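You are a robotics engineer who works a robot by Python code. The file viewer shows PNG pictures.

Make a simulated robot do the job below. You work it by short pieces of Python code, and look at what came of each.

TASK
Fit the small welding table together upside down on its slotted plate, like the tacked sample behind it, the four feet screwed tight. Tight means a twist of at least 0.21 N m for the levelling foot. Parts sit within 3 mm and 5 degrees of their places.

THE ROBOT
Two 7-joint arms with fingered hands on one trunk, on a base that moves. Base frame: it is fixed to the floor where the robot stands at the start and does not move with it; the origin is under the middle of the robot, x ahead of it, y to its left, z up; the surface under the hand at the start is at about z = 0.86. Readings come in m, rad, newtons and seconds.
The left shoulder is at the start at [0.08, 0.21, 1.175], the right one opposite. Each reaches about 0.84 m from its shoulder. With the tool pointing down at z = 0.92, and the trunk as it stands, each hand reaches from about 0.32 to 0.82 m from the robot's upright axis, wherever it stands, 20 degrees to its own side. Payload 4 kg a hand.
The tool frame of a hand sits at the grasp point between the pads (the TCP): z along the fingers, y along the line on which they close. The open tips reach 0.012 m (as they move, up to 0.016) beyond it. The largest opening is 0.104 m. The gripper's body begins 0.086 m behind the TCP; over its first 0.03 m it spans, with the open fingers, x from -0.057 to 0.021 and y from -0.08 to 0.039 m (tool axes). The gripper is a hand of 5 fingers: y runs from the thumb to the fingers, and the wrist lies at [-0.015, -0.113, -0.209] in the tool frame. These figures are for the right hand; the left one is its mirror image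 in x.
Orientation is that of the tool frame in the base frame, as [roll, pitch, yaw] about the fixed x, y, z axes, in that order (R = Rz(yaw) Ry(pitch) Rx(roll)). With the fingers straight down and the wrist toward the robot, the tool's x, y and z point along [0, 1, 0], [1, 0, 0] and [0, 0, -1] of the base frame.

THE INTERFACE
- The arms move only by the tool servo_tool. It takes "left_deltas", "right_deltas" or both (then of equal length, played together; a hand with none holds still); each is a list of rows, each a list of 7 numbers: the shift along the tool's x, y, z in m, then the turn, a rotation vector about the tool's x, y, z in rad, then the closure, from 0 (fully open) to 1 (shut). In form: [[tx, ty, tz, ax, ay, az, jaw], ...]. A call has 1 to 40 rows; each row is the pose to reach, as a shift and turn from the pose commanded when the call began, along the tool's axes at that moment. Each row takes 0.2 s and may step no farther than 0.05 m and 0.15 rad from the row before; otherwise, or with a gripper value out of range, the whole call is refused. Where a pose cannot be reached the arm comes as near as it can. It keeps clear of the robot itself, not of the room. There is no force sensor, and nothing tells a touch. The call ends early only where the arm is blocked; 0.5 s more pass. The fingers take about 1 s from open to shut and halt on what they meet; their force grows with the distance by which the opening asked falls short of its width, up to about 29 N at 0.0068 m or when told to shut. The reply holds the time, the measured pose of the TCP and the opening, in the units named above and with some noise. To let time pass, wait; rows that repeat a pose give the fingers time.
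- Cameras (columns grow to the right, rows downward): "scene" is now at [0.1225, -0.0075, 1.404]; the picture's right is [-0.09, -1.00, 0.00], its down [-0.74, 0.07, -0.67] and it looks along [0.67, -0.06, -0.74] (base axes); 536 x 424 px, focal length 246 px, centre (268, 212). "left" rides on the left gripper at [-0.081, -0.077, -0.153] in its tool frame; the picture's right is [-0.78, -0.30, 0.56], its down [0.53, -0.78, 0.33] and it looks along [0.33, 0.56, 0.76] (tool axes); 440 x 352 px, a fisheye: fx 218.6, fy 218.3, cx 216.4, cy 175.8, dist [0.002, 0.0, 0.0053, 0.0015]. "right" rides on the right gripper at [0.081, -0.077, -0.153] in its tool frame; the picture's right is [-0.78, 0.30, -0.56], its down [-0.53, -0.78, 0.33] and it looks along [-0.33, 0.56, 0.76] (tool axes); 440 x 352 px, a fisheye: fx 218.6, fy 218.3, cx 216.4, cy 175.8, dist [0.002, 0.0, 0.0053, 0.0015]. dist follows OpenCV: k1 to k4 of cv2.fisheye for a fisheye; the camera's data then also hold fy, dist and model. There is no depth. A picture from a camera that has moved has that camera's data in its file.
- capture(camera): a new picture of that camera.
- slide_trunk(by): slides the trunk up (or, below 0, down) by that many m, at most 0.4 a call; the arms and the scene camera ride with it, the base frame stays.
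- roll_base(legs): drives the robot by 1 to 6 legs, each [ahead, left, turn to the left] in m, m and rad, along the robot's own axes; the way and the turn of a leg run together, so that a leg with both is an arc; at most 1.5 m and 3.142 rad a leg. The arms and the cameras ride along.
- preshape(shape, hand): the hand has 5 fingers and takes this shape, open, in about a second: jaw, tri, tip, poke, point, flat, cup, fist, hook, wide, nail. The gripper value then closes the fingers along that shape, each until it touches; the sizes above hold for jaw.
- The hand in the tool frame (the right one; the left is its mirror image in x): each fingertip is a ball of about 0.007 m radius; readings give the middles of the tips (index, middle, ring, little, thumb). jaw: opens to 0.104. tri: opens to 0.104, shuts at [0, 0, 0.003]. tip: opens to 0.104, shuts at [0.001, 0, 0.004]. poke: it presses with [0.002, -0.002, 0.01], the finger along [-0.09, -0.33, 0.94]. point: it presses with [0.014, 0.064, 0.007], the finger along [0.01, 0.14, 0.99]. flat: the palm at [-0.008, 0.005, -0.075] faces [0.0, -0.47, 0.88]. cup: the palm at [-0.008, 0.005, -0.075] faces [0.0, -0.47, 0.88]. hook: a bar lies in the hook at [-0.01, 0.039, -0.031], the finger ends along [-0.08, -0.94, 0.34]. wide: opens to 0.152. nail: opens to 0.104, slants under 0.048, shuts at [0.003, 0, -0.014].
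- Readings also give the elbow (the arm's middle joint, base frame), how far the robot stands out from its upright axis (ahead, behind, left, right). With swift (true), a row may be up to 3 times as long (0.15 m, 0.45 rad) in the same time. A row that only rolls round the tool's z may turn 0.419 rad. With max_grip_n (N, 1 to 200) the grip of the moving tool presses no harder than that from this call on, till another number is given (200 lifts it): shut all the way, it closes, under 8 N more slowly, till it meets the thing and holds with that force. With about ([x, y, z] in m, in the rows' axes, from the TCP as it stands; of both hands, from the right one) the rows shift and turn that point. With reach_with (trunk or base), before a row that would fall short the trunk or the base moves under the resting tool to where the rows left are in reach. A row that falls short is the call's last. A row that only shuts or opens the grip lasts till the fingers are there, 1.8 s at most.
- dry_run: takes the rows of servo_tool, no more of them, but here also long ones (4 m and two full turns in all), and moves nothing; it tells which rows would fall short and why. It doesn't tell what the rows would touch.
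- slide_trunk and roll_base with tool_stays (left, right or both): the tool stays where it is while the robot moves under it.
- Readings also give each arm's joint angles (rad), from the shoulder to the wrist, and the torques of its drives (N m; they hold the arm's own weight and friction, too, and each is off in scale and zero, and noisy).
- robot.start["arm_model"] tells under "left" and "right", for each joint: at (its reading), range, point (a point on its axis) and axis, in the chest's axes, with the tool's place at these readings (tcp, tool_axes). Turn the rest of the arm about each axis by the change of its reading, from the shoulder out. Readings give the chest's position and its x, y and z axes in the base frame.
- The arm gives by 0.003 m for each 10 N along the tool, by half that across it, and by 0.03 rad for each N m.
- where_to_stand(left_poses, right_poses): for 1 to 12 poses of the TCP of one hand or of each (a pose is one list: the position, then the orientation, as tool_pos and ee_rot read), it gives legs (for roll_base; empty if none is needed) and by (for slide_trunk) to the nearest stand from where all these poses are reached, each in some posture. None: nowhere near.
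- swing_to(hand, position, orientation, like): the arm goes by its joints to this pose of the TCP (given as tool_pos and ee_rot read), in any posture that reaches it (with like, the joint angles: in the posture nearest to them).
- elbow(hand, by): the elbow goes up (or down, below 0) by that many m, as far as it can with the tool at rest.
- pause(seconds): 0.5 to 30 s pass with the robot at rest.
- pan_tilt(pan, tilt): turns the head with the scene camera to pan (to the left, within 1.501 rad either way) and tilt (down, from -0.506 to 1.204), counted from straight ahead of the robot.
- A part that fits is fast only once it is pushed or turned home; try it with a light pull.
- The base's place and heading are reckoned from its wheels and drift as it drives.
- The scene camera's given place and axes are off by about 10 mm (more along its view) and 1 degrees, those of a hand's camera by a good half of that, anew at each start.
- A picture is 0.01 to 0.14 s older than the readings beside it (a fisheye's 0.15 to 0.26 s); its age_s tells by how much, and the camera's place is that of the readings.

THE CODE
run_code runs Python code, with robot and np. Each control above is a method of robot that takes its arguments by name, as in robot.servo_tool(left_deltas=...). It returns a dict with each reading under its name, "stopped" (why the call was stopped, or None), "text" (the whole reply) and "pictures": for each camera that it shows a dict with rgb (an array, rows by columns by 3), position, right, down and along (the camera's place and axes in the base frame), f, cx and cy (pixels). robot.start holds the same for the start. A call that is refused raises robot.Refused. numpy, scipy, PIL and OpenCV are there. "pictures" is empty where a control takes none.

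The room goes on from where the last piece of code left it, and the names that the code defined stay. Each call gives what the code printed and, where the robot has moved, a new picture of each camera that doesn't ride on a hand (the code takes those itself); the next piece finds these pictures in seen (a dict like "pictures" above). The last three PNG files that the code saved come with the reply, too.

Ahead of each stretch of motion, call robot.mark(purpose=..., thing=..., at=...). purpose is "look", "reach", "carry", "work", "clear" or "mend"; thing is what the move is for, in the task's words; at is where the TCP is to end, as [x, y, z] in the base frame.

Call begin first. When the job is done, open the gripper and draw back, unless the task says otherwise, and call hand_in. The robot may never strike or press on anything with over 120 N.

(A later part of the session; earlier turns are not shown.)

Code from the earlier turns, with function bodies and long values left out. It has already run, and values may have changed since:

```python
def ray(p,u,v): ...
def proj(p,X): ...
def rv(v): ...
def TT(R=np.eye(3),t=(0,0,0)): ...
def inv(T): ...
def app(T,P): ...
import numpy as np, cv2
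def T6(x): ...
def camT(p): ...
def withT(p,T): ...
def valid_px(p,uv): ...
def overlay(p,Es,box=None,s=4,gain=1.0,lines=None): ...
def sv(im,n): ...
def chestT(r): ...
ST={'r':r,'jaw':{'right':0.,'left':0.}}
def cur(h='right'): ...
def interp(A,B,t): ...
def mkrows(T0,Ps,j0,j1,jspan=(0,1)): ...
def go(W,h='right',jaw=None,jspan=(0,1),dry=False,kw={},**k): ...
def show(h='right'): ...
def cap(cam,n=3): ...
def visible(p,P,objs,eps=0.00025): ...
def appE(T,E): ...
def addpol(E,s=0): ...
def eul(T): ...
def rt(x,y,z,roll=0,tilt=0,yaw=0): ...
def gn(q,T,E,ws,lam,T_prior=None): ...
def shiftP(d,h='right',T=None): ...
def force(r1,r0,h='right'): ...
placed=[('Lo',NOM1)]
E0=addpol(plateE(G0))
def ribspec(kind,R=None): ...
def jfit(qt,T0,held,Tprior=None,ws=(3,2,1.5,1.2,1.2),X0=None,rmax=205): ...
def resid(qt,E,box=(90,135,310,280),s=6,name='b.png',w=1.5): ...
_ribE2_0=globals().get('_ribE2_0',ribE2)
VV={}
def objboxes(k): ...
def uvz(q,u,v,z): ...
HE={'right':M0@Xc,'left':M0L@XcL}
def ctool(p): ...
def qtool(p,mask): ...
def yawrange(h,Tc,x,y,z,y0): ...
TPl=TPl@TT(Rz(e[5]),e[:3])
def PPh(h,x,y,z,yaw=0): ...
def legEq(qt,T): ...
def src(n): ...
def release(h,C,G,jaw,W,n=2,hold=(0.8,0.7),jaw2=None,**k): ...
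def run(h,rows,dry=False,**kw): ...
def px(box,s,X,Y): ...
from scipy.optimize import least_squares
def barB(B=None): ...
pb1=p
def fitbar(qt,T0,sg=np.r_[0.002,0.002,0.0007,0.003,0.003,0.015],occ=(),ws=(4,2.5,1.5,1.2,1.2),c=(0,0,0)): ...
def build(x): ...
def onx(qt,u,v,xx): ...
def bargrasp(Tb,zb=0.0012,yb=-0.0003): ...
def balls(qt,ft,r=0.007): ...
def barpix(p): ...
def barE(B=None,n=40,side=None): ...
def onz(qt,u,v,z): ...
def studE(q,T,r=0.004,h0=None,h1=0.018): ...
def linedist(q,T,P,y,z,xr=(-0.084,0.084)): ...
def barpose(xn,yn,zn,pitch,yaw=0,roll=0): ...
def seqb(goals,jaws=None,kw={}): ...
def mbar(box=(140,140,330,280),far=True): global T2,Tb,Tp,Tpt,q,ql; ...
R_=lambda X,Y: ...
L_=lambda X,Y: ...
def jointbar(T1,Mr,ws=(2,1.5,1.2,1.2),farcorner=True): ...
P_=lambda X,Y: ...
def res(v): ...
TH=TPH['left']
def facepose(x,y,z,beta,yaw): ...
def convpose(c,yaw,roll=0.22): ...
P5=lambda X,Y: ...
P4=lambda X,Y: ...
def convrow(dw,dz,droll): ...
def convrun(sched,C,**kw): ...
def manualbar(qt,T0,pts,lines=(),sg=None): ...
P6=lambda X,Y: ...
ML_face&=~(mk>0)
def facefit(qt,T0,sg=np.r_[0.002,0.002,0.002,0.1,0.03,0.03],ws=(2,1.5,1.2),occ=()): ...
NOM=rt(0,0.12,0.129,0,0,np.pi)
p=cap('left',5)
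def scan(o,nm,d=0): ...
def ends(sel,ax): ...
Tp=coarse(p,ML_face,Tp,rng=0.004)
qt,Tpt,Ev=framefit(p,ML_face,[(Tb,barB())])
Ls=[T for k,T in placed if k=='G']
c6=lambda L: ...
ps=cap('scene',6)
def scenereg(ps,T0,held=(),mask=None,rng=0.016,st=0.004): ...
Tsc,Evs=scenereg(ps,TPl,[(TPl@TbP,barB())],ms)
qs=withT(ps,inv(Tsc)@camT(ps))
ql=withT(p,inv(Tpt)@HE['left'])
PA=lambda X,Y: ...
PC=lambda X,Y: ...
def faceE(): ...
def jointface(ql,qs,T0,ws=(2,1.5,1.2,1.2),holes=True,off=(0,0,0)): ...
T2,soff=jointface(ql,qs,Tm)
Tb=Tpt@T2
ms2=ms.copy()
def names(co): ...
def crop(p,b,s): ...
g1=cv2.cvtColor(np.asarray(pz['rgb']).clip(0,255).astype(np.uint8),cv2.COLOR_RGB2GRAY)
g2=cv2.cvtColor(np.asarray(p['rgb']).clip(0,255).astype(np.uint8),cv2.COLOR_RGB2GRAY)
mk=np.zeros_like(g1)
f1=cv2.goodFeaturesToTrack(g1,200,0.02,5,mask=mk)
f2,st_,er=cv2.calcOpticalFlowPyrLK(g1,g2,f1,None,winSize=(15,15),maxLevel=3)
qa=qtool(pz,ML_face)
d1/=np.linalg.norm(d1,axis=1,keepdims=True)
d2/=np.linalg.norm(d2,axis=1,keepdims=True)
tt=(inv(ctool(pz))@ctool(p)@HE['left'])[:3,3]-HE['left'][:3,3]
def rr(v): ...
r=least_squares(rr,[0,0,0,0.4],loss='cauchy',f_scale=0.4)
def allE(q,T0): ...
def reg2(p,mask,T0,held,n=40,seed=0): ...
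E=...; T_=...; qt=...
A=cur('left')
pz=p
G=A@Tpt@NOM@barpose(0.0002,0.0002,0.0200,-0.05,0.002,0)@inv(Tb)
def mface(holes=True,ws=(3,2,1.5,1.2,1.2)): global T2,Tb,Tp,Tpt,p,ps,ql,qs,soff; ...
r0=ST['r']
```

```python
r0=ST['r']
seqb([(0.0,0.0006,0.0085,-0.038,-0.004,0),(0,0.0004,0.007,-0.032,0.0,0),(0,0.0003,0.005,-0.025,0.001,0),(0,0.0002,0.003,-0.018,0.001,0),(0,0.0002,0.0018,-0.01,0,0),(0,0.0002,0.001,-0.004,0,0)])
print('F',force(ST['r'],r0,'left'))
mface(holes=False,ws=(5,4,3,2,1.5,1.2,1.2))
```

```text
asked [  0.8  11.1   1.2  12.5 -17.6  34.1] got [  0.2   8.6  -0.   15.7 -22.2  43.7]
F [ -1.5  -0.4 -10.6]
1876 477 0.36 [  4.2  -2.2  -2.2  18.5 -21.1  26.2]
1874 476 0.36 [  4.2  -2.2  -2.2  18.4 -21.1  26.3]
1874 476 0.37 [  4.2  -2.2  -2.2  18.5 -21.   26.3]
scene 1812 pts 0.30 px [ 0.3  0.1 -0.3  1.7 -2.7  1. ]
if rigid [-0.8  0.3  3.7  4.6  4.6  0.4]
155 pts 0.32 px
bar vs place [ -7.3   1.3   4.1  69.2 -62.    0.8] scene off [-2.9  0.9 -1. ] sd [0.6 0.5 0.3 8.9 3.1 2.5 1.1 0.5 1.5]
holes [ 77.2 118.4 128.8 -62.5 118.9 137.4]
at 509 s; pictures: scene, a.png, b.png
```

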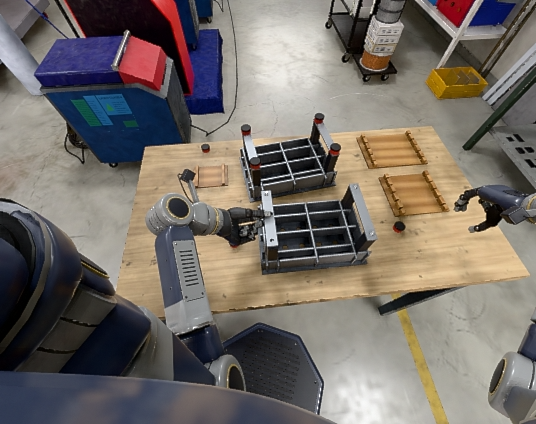

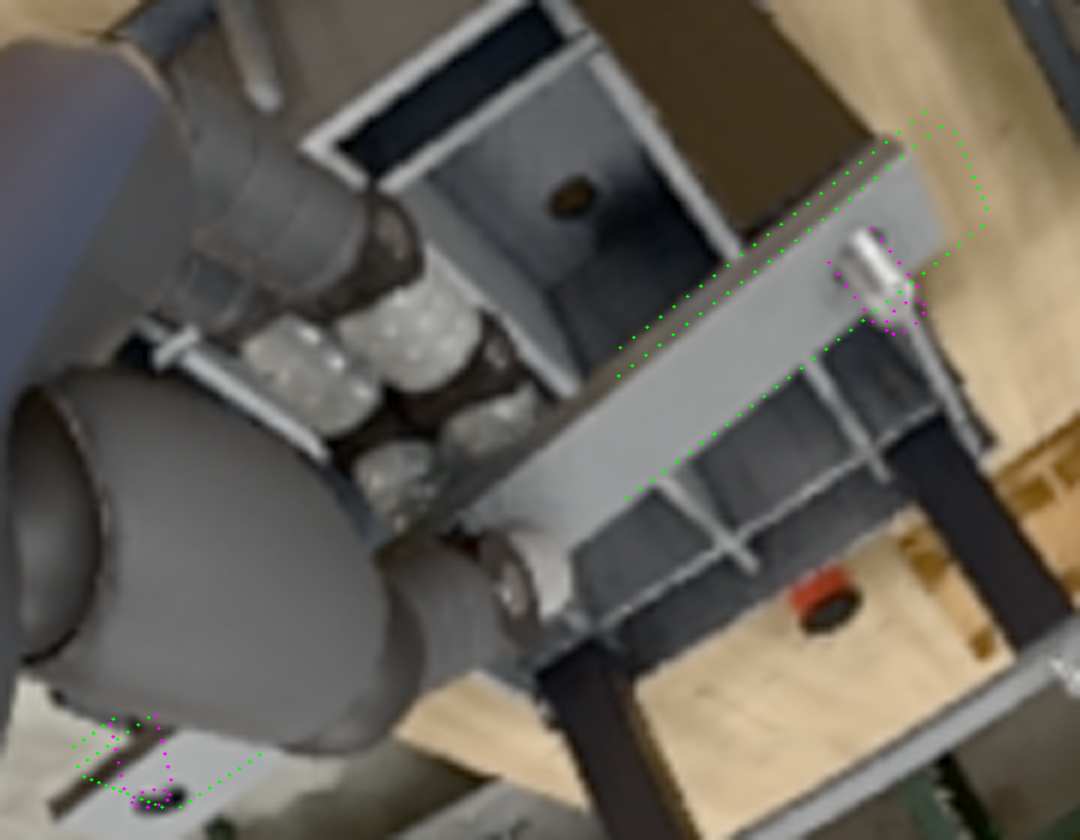

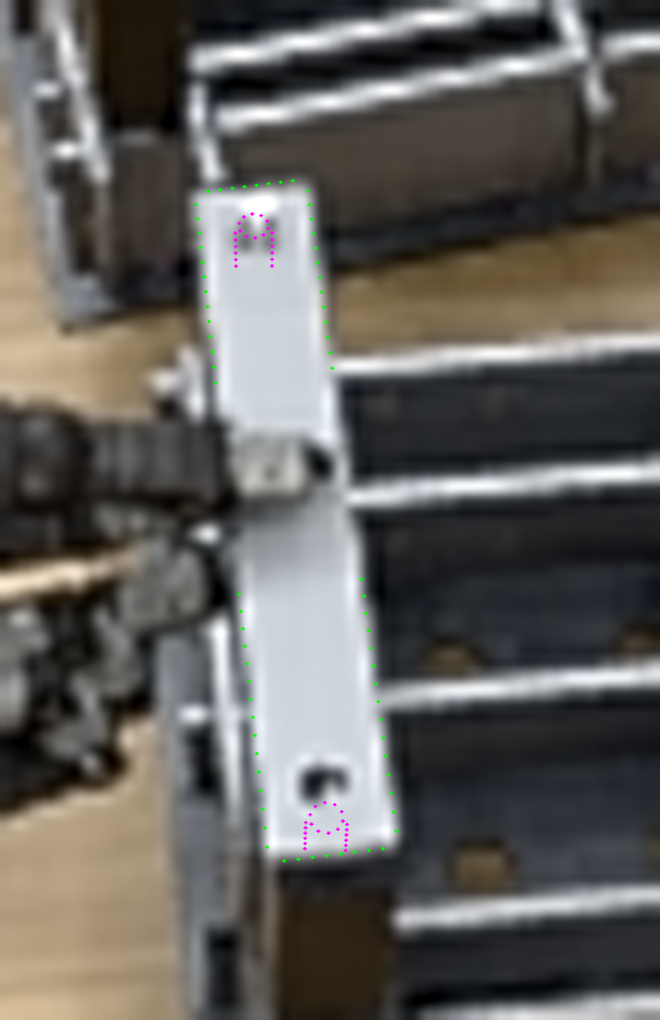

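```python
P6=lambda X,Y:px((135,130),6,X,Y)
Tm=manualbar(ql,NOM@barpose(0,0,0.001,-0.11),dict(nf=P6(905,152),nn=P6(948,238),ff=P6(60,818),h2=P6(160,800)),[(-1,P6(620,377)),(1,P6(640,490))],sg=np.r_[0.003,0.003,0.003,0.1,0.1,0.1])
T2,soff=jointface(ql,qs,Tm,ws=(2,1.5,1.2),holes=False,off=(-0.001,0.0002,0.003))
# the near stud in earlier pictures
q_=VV['left416'];d=ray(q_,*px((200,190),10,335,328));print('NL stud top at z=146:',(uvz(q_,*px((200,190),10,335,328),0.146)*1000).round(1))
sv(crop(ps,(258,228,284,252),36),'c.png')
```

```text
manual [-0.4 -0.6  0.1 -0.  -0.7  0.4  0.4 -0.6  0.8  0.2] [ 1.   0.6 -1.9  9.1 35.8 40.4]
194 pts 0.20 px
bar vs place [  -0.4    0.4    7.5   28.8 -105.7   -0. ] scene off [-0.9  0.8  4. ] sd [0.3 0.4 0.3 5.  2.  2.3 0.8 0.4 1.3]
holes [ 70.  119.4 129.1 -69.2 119.8 143.9]
NL stud top at z=146: [-69.8 119.  146. ]
at 509 s; pictures: a.png, b.png, c.png
```

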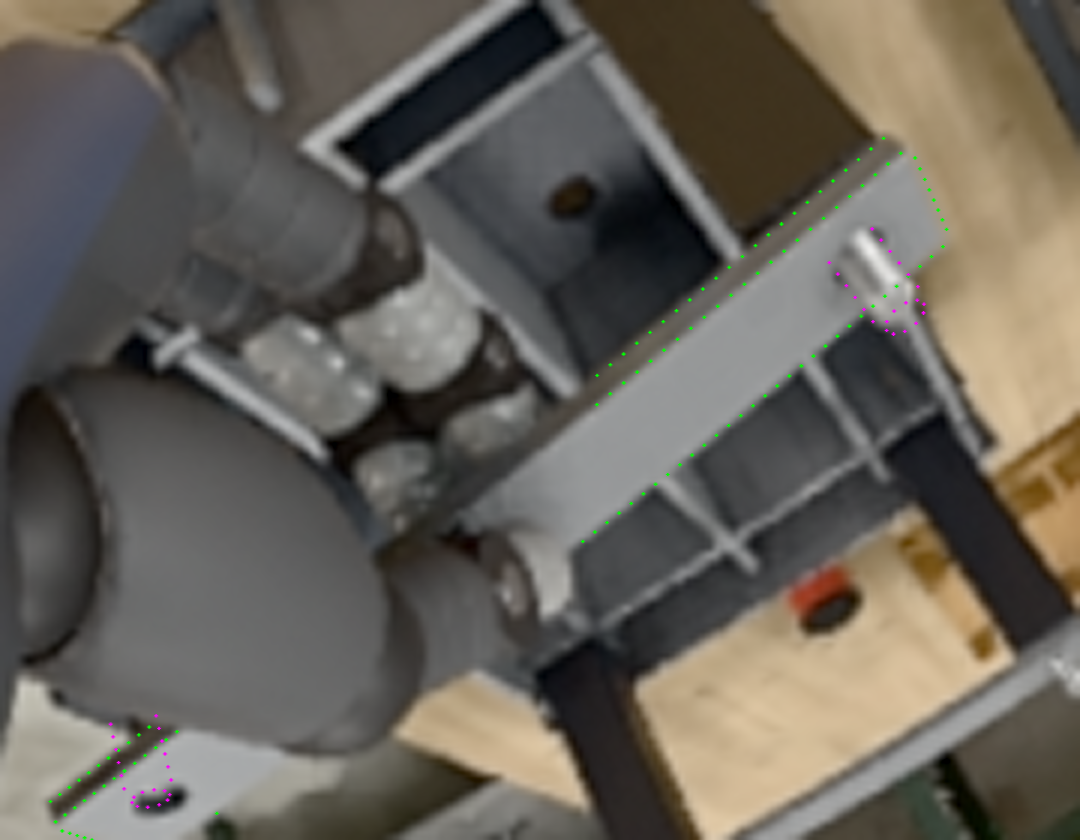

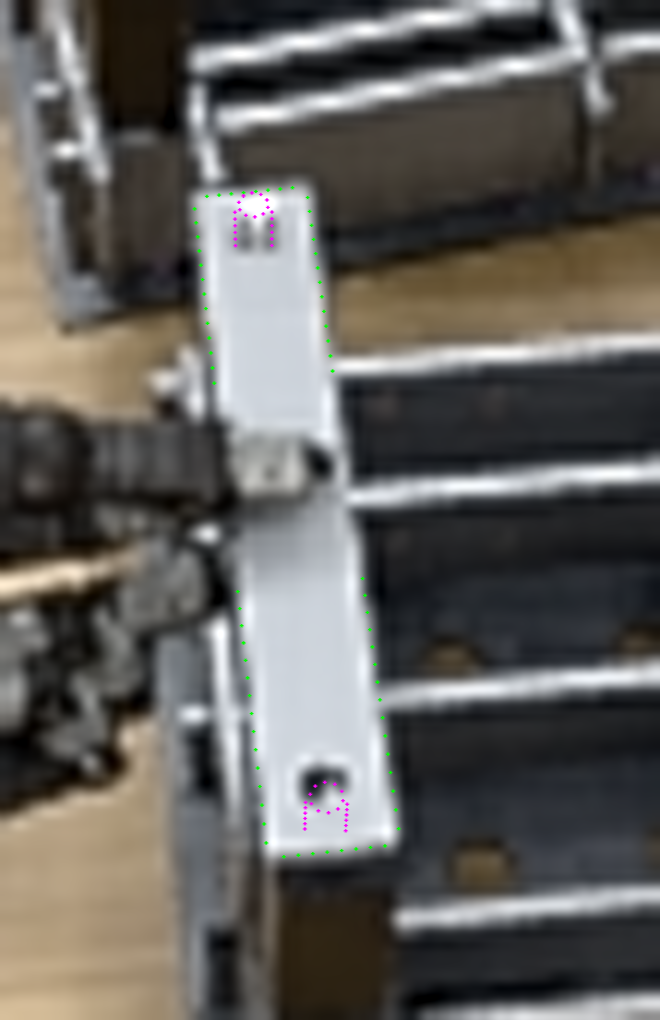

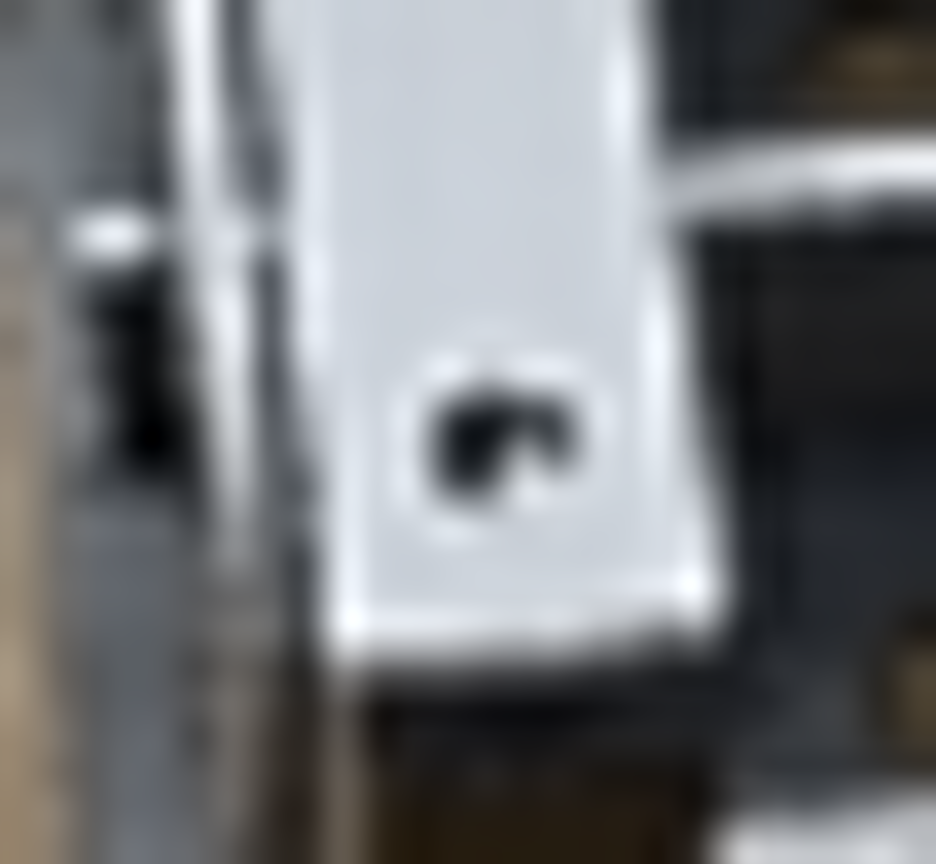

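```python
Tb=Tpt@T2@rt(0,0,0,-0.02,0.09,0)
A=cur('left');C=ST['C'];r0=ST['r']
Ps=[A@Tpt@NOM@barpose(*g_)@inv(Tb) for g_ in [(0,0.0005,0.006,-0.03,0,0),(0.0002,0.0005,0.009,-0.055,0.001,0),(0.0005,0.0005,0.0108,-0.07,0.004,0),(0.0008,0.0005,0.011,-0.072,0.007,0),(0.0008,0.0005,0.011,-0.072,0.007,0)]]
robot.mark(purpose='mend',thing='bar',at=list(Ps[-1][:3,3]))
run('left',mkrows(C,Ps,1,1));ST['C']=Ps[-1];print('off',eul(inv(Ps[-1])@cur('left')),'F',force(ST['r'],r0,'left'))
mface(holes=False,ws=(5,4,3,2,1.5,1.2,1.2))
sv(crop(ps,(258,228,284,252),30),'c.png')
```

```text
off [-0.7 -0.  -1.3  4.2  7.5  5.8] F [ 1.5 -0.6 10.4]
1822 500 0.48 [  3.7  -3.4  -2.5  17.5 -20.5  26.1]
1821 500 0.49 [  3.7  -3.4  -2.5  17.4 -20.8  26.4]
1821 501 0.48 [  3.7  -3.4  -2.5  17.2 -20.7  26.4]
scene 1807 pts 0.29 px [ 0.2  0.1 -0.4  1.3 -1.1  0.1]
if rigid [  0.9   0.   15.2  -0.1 -65.6   6. ]
180 pts 0.17 px
bar vs place [  1.6  -1.3  12.6  -3.8 -32.4   5.2] scene off [-2.5 -0.7  6.3] sd [0.3 0.5 0.4 5.  2.  2.4 0.8 0.5 1.5]
holes [ 68.4 121.7 139.4 -71.5 120.9 143.9]
at 510 s; pictures: scene, a.png, b.png, c.png
```

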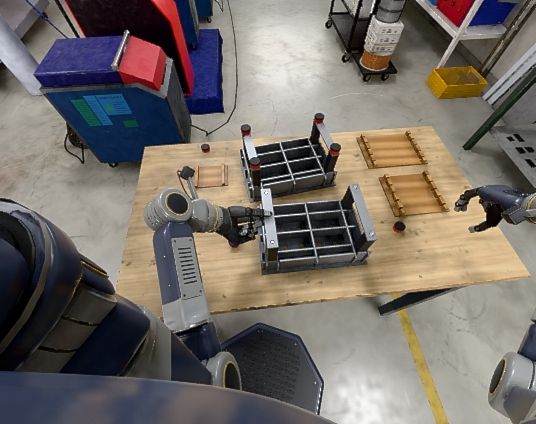

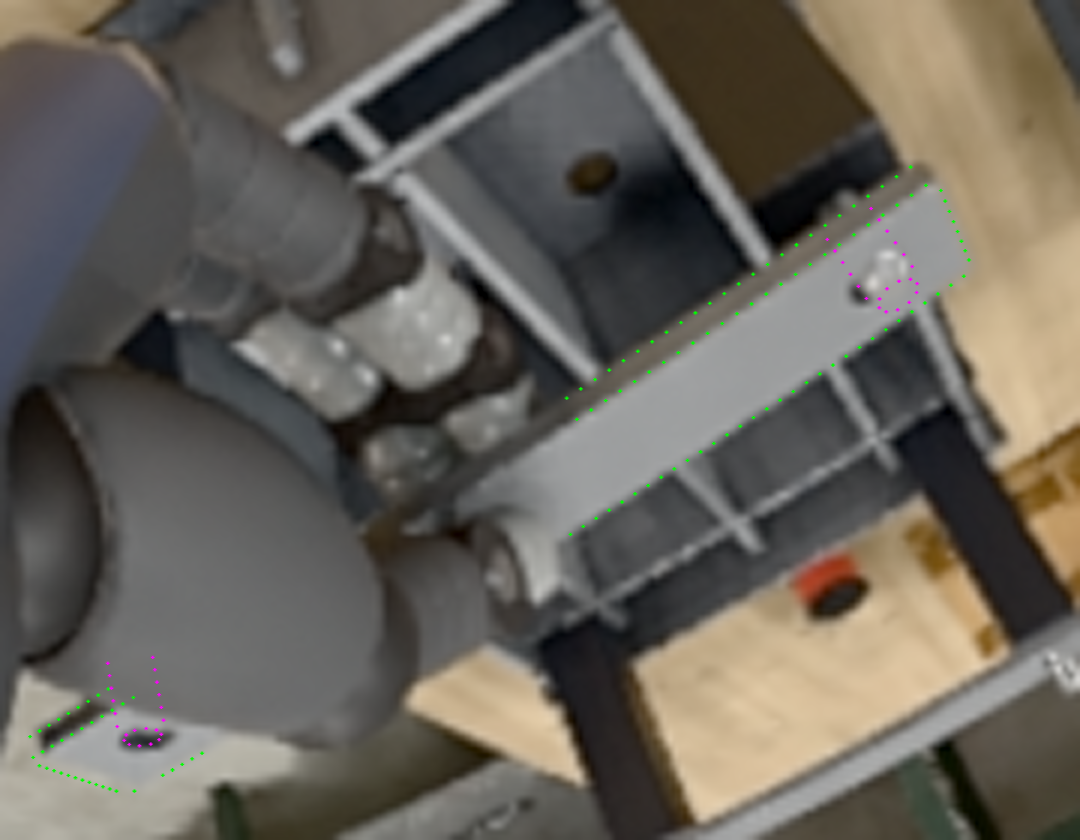

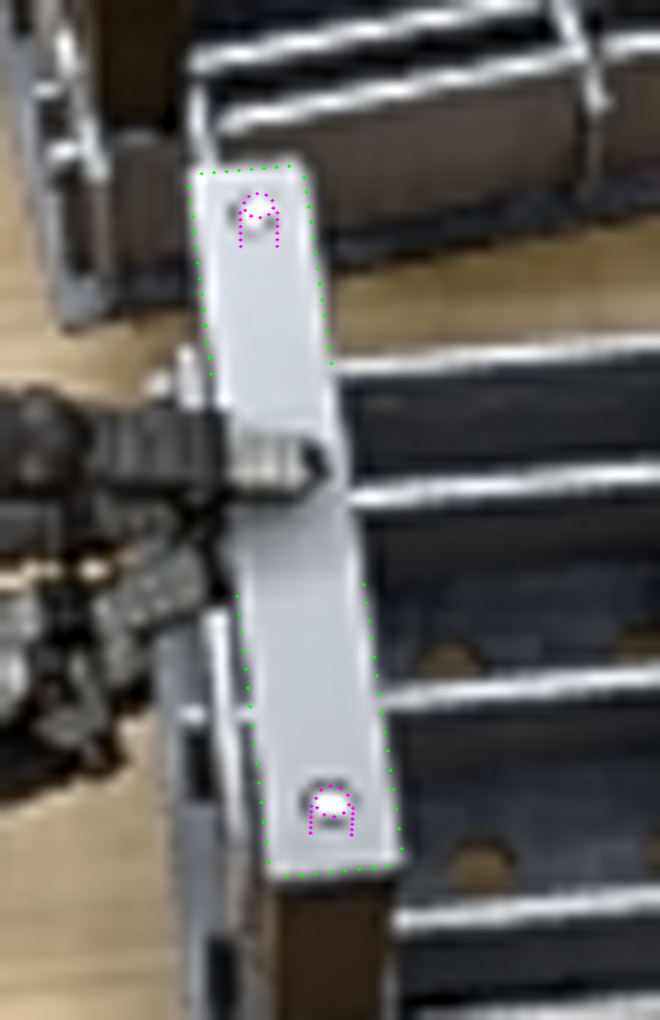

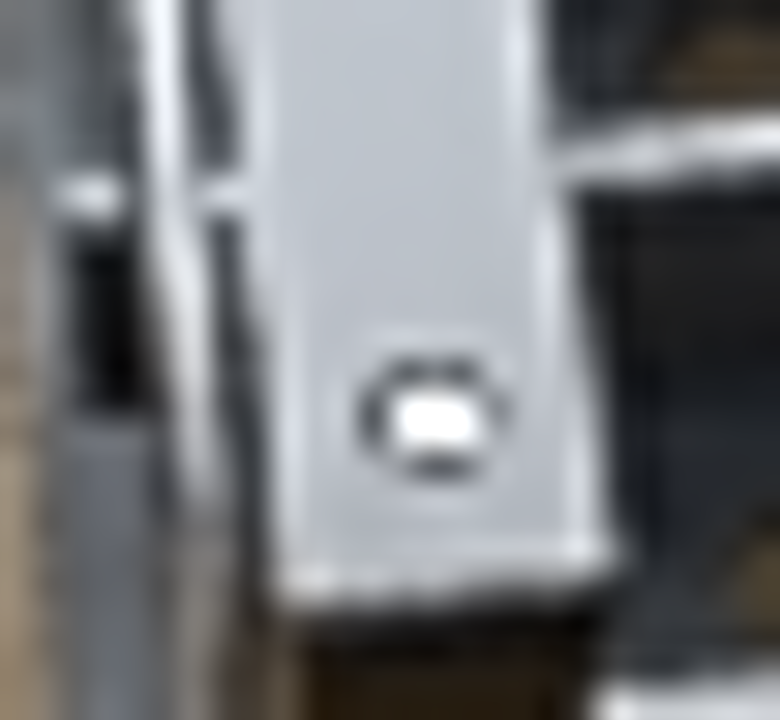

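```python
e=eul(inv(NOM)@T2);x0_,y0_=0.0016,-0.0017;r0=ST['r']
robot.mark(purpose='carry',thing='bar',at=list((cur('left')@Tpt@NOM@inv(Tb))[:3,3]))
seqb([(x0_,y0_,0.009,-0.028,0.005,0),(x0_,y0_,0.0072,-0.022,0.005,0),(x0_-0.0002,y0_+0.0002,0.005,-0.016,0.005,0),(x0_-0.0004,y0_+0.0004,0.003,-0.01,0.004,0),(x0_-0.0006,y0_+0.0006,0.0015,-0.005,0.004,0),(x0_-0.0007,y0_+0.0007,0.0008,-0.002,0.004,0)])
print('F',force(ST['r'],r0,'left'))
mface(holes=False,ws=(4,3,2,1.5,1.2,1.2))
```

```text
asked [ 0.2 11.4  2.1  7.5 -3.  29.6] got [  2.3  12.4   2.    2.8 -13.8  27.4]
F [-0.6  0.6 -0.4]
1796 463 0.39 [  4.1  -0.6  -4.   18.7 -25.4  26. ]
1794 464 0.4 [  4.1  -0.6  -4.   18.7 -25.5  26. ]
1792 462 0.4 [  4.1  -0.6  -4.   18.7 -25.6  26. ]
scene 1813 pts 0.29 px [ 0.   0.2 -0.1  1.9 -1.2  0.5]
if rigid [ 1.  -0.9  1.1 -1.9 -7.3  9.2]
181 pts 0.17 px
bar vs place [-1.   0.3  0.1 13.6 23.3  6.2] scene off [-1.6  0.5  2.6] sd [0.3 0.4 0.2 4.9 2.  2.4 0.8 0.4 1.2]
holes [ 71.  120.2 130.7 -69.  119.3 127.5]
at 512 s; pictures: scene, a.png, b.png
```

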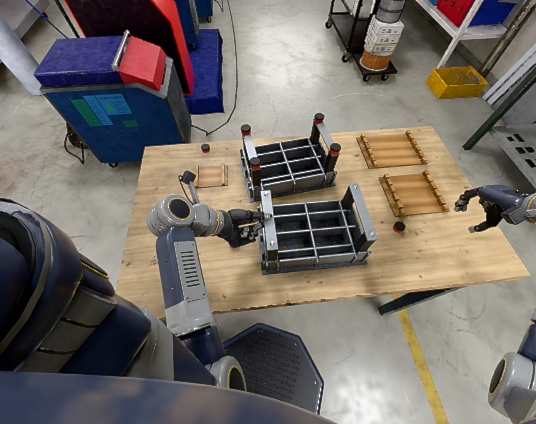

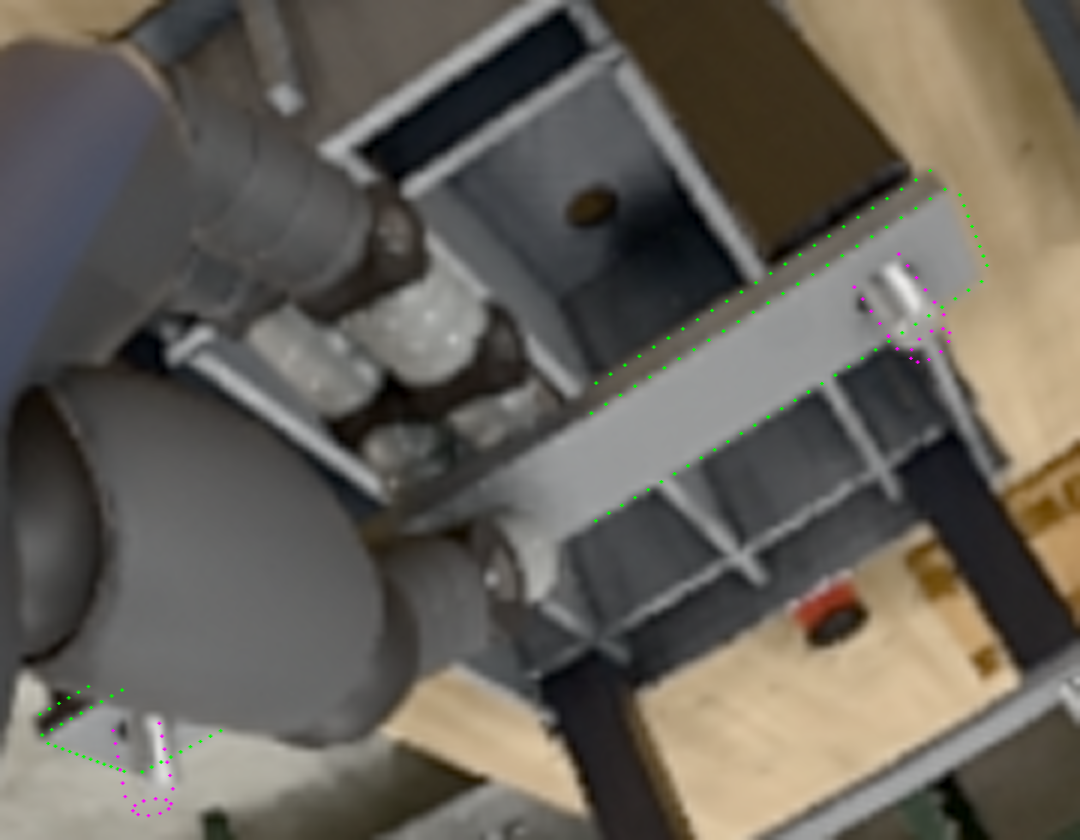

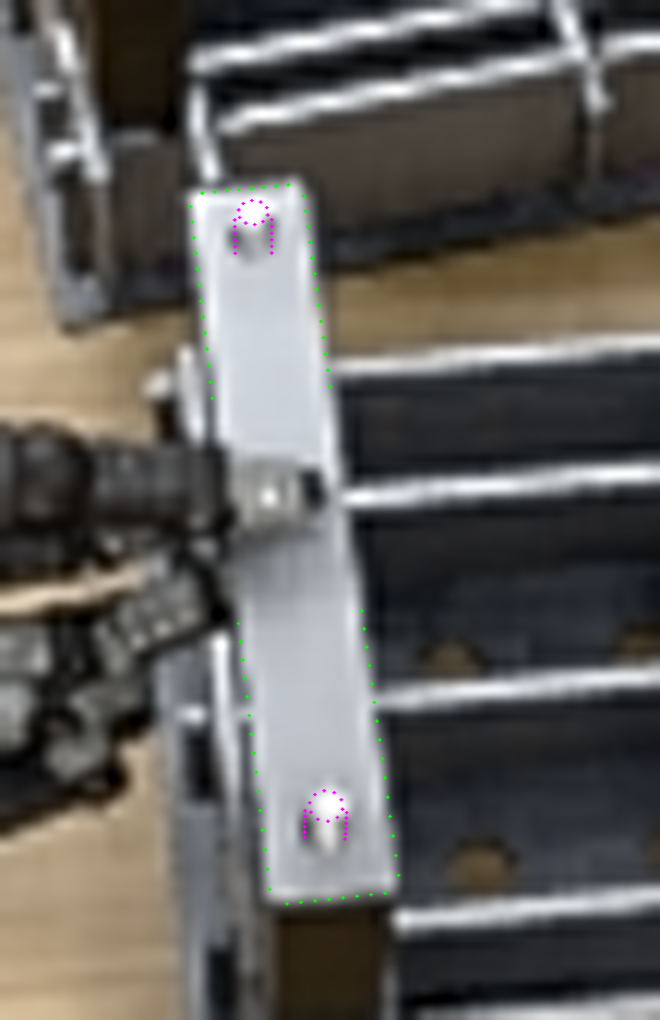

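```python
q5=VV['left491']
a=crop(q5,(198,111,240,153),16);b=crop(pz,(322,50,382,110),11)[:660];c=crop(pb1,(405,30,440,130),6)
sv(a,'a.png');sv(b,'b.png');sv(crop(pb1,(222,0,292,35),14),'c.png')
```

```text
at 512 s; pictures: a.png, b.png, c.png
```

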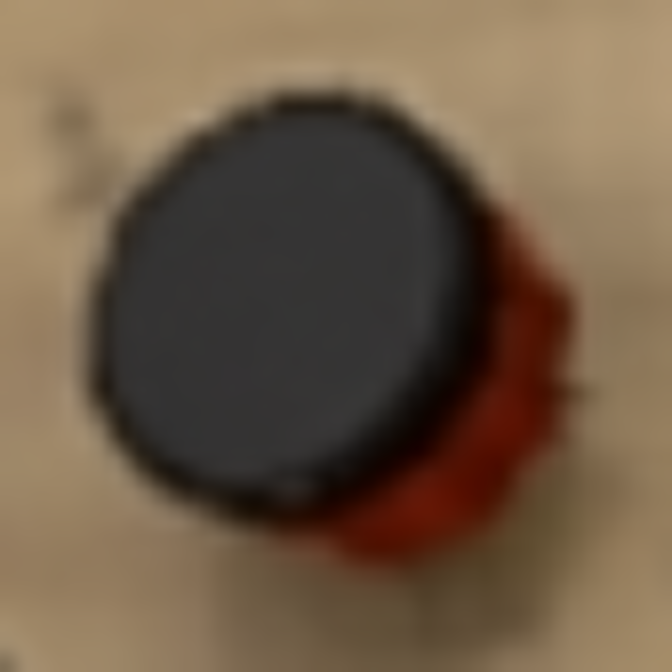

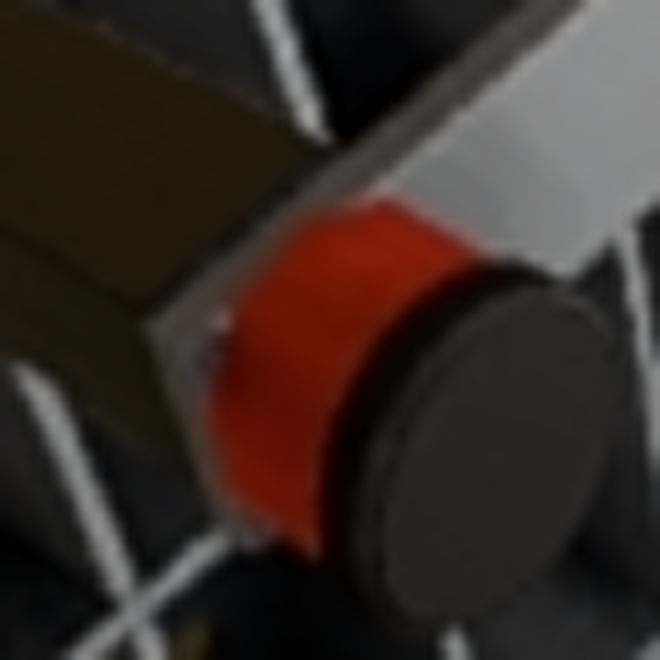

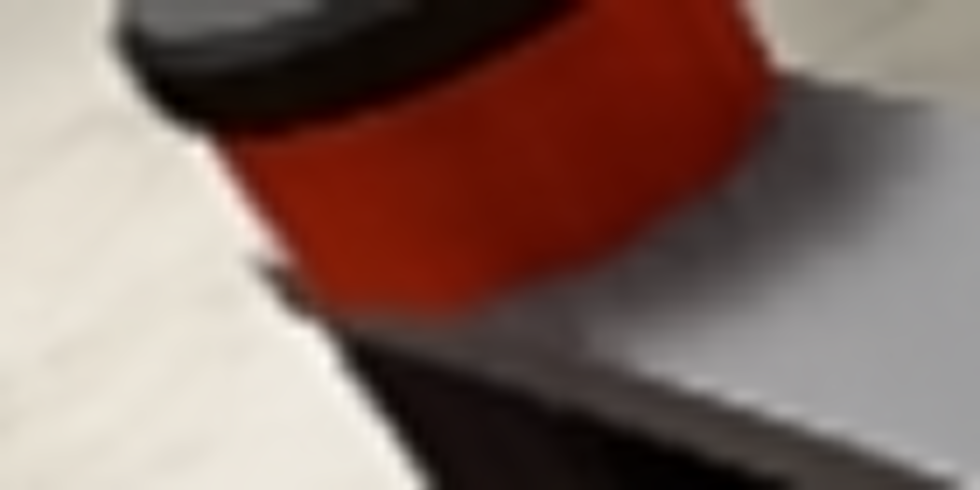

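```python
A=cur('left');C=ST['C']
Gf=PPh('left',0.3925,0.316,0.009,0.0);Ga=TT(t=(0,0,0.045))@Gf
out=shiftP((0,0.045,0.002),'left',A)
M=interp(out,Ga,0.55);M[:3,3]=app(TH,np.array([0.2,0.29,0.16]))
W=[out,M,Ga]
rows,_=release('left',C,C,0.70,W,n=1,hold=(0.84,),jaw2=0.58,v=0.033,w=0.12,rad=0.04)
run('left',rows,dry=True)
print(robot.dry_run(left_deltas=mkrows(A,W+[Gf],0.6,0.6))['text'][:200])
Tc=chestT(ST['r']);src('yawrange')
for dz in (0,0.04,0.08,0.12):
    Tc2=TT(t=(0,0,dz))@Tc
    print(dz,[(h,nm,np.round(yawrange(h,Tc2,x_,y_,0.145,y0),1).tolist()) for h,nm,x_,y_,y0 in (('left','FL',0.07,0.12,-1.2),('left','NL',-0.07,0.12,-1.6),('left','NR',-0.07,-0.12,-1.2),('left','FR',0.07,-0.12,-1.0),('right','FR',0.07,-0.12,0),('right','NR',-0.07,-0.12,0.4),('right','NL',-0.07,0.12,1.6))])
```

```text
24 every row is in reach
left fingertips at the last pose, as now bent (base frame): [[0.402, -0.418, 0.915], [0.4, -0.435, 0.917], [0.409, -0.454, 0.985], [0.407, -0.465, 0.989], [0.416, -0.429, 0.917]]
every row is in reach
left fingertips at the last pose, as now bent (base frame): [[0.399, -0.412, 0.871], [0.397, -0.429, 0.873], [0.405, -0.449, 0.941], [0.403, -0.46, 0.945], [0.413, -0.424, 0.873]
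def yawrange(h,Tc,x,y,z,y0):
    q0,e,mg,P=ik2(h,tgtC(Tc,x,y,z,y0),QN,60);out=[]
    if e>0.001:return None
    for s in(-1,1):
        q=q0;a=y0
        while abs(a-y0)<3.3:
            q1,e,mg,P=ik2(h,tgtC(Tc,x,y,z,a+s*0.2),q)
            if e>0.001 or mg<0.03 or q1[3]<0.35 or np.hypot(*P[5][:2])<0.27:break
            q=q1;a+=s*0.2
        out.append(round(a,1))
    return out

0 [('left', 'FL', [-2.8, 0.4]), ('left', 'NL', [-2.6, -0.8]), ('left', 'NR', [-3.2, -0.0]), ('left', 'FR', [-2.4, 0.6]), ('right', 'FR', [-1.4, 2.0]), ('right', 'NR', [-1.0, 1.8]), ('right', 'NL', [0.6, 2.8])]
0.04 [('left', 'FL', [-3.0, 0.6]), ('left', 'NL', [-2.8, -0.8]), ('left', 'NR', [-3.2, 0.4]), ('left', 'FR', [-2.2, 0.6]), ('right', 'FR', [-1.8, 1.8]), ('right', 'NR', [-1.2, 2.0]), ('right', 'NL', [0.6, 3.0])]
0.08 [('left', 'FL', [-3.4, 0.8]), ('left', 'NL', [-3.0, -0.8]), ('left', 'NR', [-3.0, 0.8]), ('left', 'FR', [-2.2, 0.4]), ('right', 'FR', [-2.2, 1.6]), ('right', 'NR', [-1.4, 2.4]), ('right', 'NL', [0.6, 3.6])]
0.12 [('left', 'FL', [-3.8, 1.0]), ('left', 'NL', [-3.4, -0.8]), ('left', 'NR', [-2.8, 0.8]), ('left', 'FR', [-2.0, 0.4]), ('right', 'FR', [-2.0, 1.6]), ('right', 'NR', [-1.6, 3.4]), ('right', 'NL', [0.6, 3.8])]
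at 512 s; pictures: scene
```

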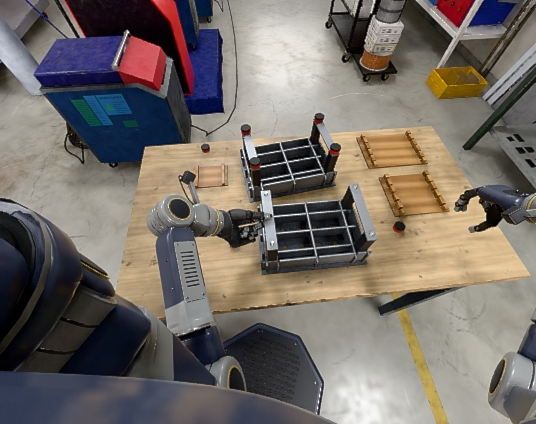

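```python
robot.mark(purpose='clear',thing='bar',at=list(out[:3,3]))
rows,_=release('left',C,C,0.70,[out],n=1,hold=(0.84,),v=0.018,w=0.12,rad=0.04)
run('left',rows)
placed.append(('B',rt(0,0.12,0.129)))
robot.mark(purpose='reach',thing='foot',at=list(Gf[:3,3]))
go([M,Ga],'left',jaw=0.56,v=0.033,w=0.12,rad=0.06)
show('left');print(np.array(ST['r']['left_fingertips'])[[0,1,4]].ravel()*1000)
p=cap('left',6);ps=cap('scene',5);pf1=p
sv(crop(p,(170,150,320,290),7),'a.png')
ps['mask']=ms2*False;c=jfit(ps,Tsc,[],Tsc,ws=(2,1.5,1.2,1.2),rmax=400);qs=withT(ps,inv(c[0])@camT(ps));print('scene',c[3],eul(inv(Tsc)@c[0]))
sv(overlay(qs,[c6([appE(T,barE()) for k,T in placed if k=='B']),c6([studE(qs,T) for T in Ls])],(240,170,390,285),8,gain=1.2),'b.png')
```

```text
left P: [387.7 314.4  49.7] rpy [-0.06  0.03  0.22] open 44.7 q [ 0.63  1.05 -1.04  0.55  0.66 -0.75  0.35] tau [ 0.6 16.8  2.4  4.3 -0.2  0.7  0. ] elbow [-0.01  0.41  0.31] t 519.9
[ -9.6  30.3   4.9   8.   30.6   4.6   0.  -30.3   3.2]
scene 2135 pts 0.30 px [ 0.3 -0.4 -0.7  2.   0.4 -0.1]
at 520 s; pictures: scene, a.png, b.png
```

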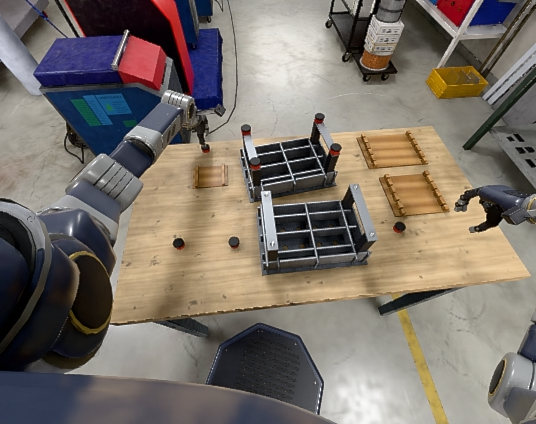

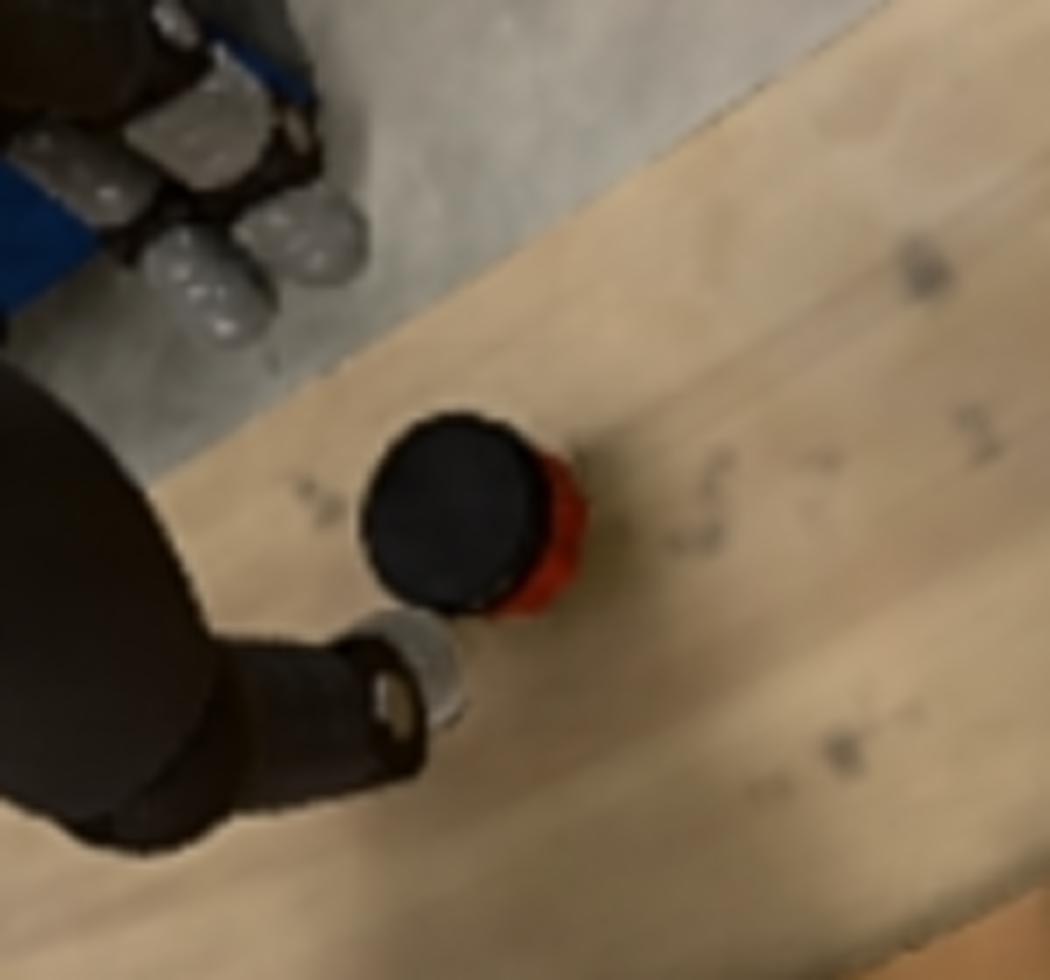

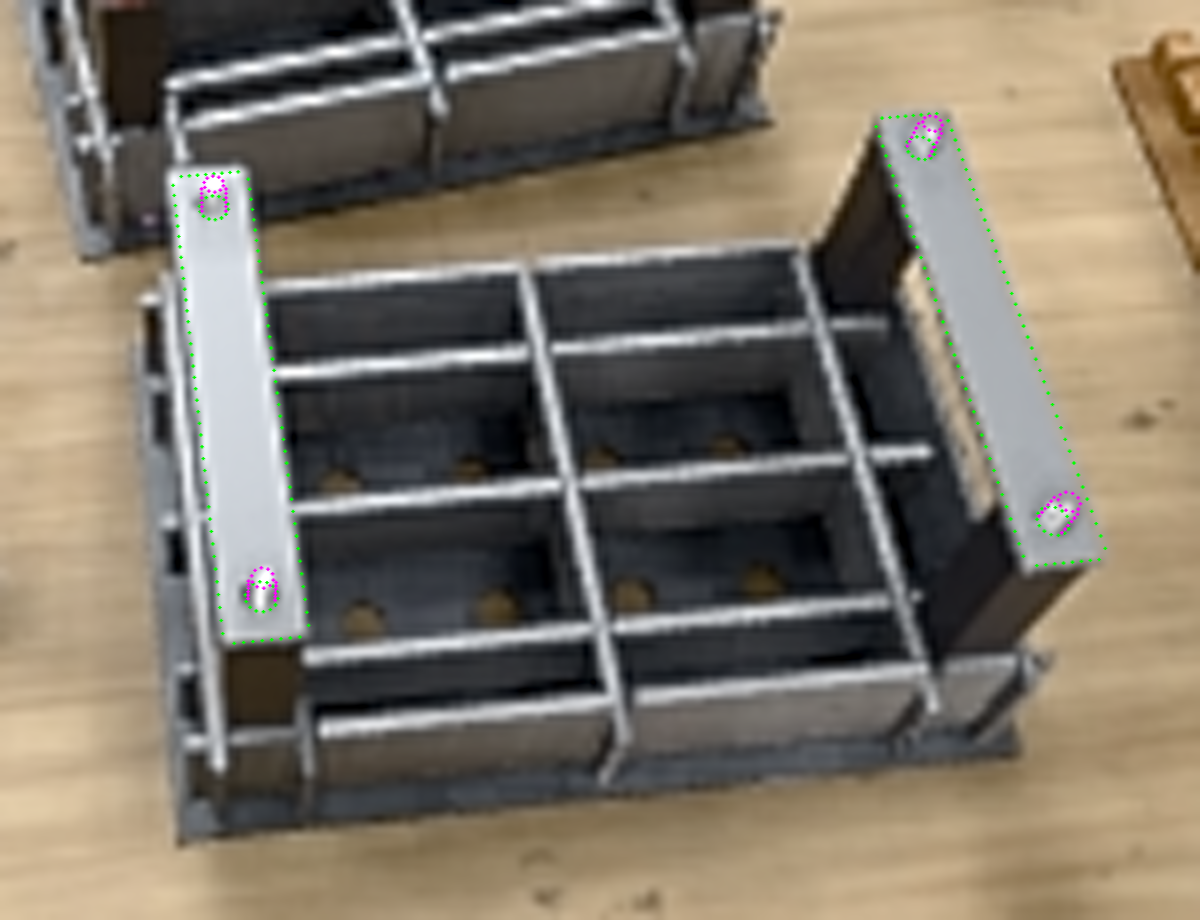

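```python
import inspect
from PIL import Image
pf1=cap('left',4); ps=cap('scene',3)
print(pf1.keys()); 
Image.fromarray(crop(pf1,(0,0,440,352),2.5)).save('a.png')
Image.fromarray(crop(pf1,(190,180,290,270),10)).save('b.png')
Image.fromarray(crop(ps,(0,0,536,424),2.5)).save('c.png')
show('left');show('right')
print(ST['r']['text'][:3000] if 'text' in ST['r'] else ST['r'].keys())
```

```text
dict_keys(['position', 'right', 'down', 'along', 'f', 'cx', 'cy', 'fy', 'dist', 'model', 'age_s', 'rgb', 'r', 'cam'])
left P: [387.7 314.4  49.7] rpy [-0.06  0.03  0.22] open 44.7 q [ 0.63  1.05 -1.04  0.55  0.66 -0.75  0.35] tau [ 0.6 16.8  2.4  4.3 -0.2  0.7  0. ] elbow [-0.01  0.41  0.31] t 519.9
right P: [ -40.9 -379.4  128.5] rpy [ 0.4  -0.09 -0.12] open 42.2 q [ 0.94  0.71 -0.67  1.34  0.82 -1.37 -0.61] tau [ 0.8 11.7  0.8  6.4  0.5  0.8 -0. ] elbow [-0.39 -0.23  0.23] t 519.9
time: 519.9
left_tool_pos: [0.4059, -0.4251, 0.9191]
left_ee_rot: [-3.141, 0.001, -1.743]
left_gripper_width: 0.0447
left_shape: tri
left_fingertips: [[-0.0096, 0.0303, 0.0049], [0.008, 0.0306, 0.0046], [0.0253, -0.007, -0.0556], [0.0363, -0.0079, -0.0617], [0.0, -0.0303, 0.0032]]
left_joint angles: [0.632, 1.051, -1.044, 0.553, 0.66, -0.752, 0.351]
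left_joint torques: [0.55, 16.78, 2.44, 4.32, -0.19, 0.66, 0.03]
left_elbow: [0.7843, -0.5943, 1.1748]
right_tool_pos: [0.9494, 0.1829, 0.9979]
right_ee_rot: [3.14, -0.007, -1.749]
right_gripper_width: 0.0422
right_shape: tri
right_fingertips: [[0.0082, 0.0291, 0.0039], [-0.0077, 0.0289, 0.0043], [-0.0248, -0.0071, -0.0551], [-0.0367, -0.0089, -0.0611], [0.0008, -0.0304, 0.0034]]
right_joint angles: [0.944, 0.707, -0.667, 1.342, 0.819, -1.372, -0.613]
right_joint torques: [0.81, 11.71, 0.8, 6.38, 0.48, 0.79, -0.02]
right_elbow: [1.2635, -0.0198, 1.0977]
left joints allow a turn about the tool's z of: [0.524, -0.698]
trunk travel left (down, up): [-0.709, 0.131]
robot x, y, heading: [1.215, -0.4272, 2.578]
stands out: [0.745, 0.27, 0.5, 0.478]
chest position: [1.2147, -0.4223, 1.3335]
chest axes: [[-0.8454, 0.5341, -0.0029], [-0.5341, -0.8454, 0.0], [-0.0025, 0.0016, 1.0]]
head pan, tilt: [0.298, 1.019]
at 520 s; pictures: a.png, b.png, c.png
```

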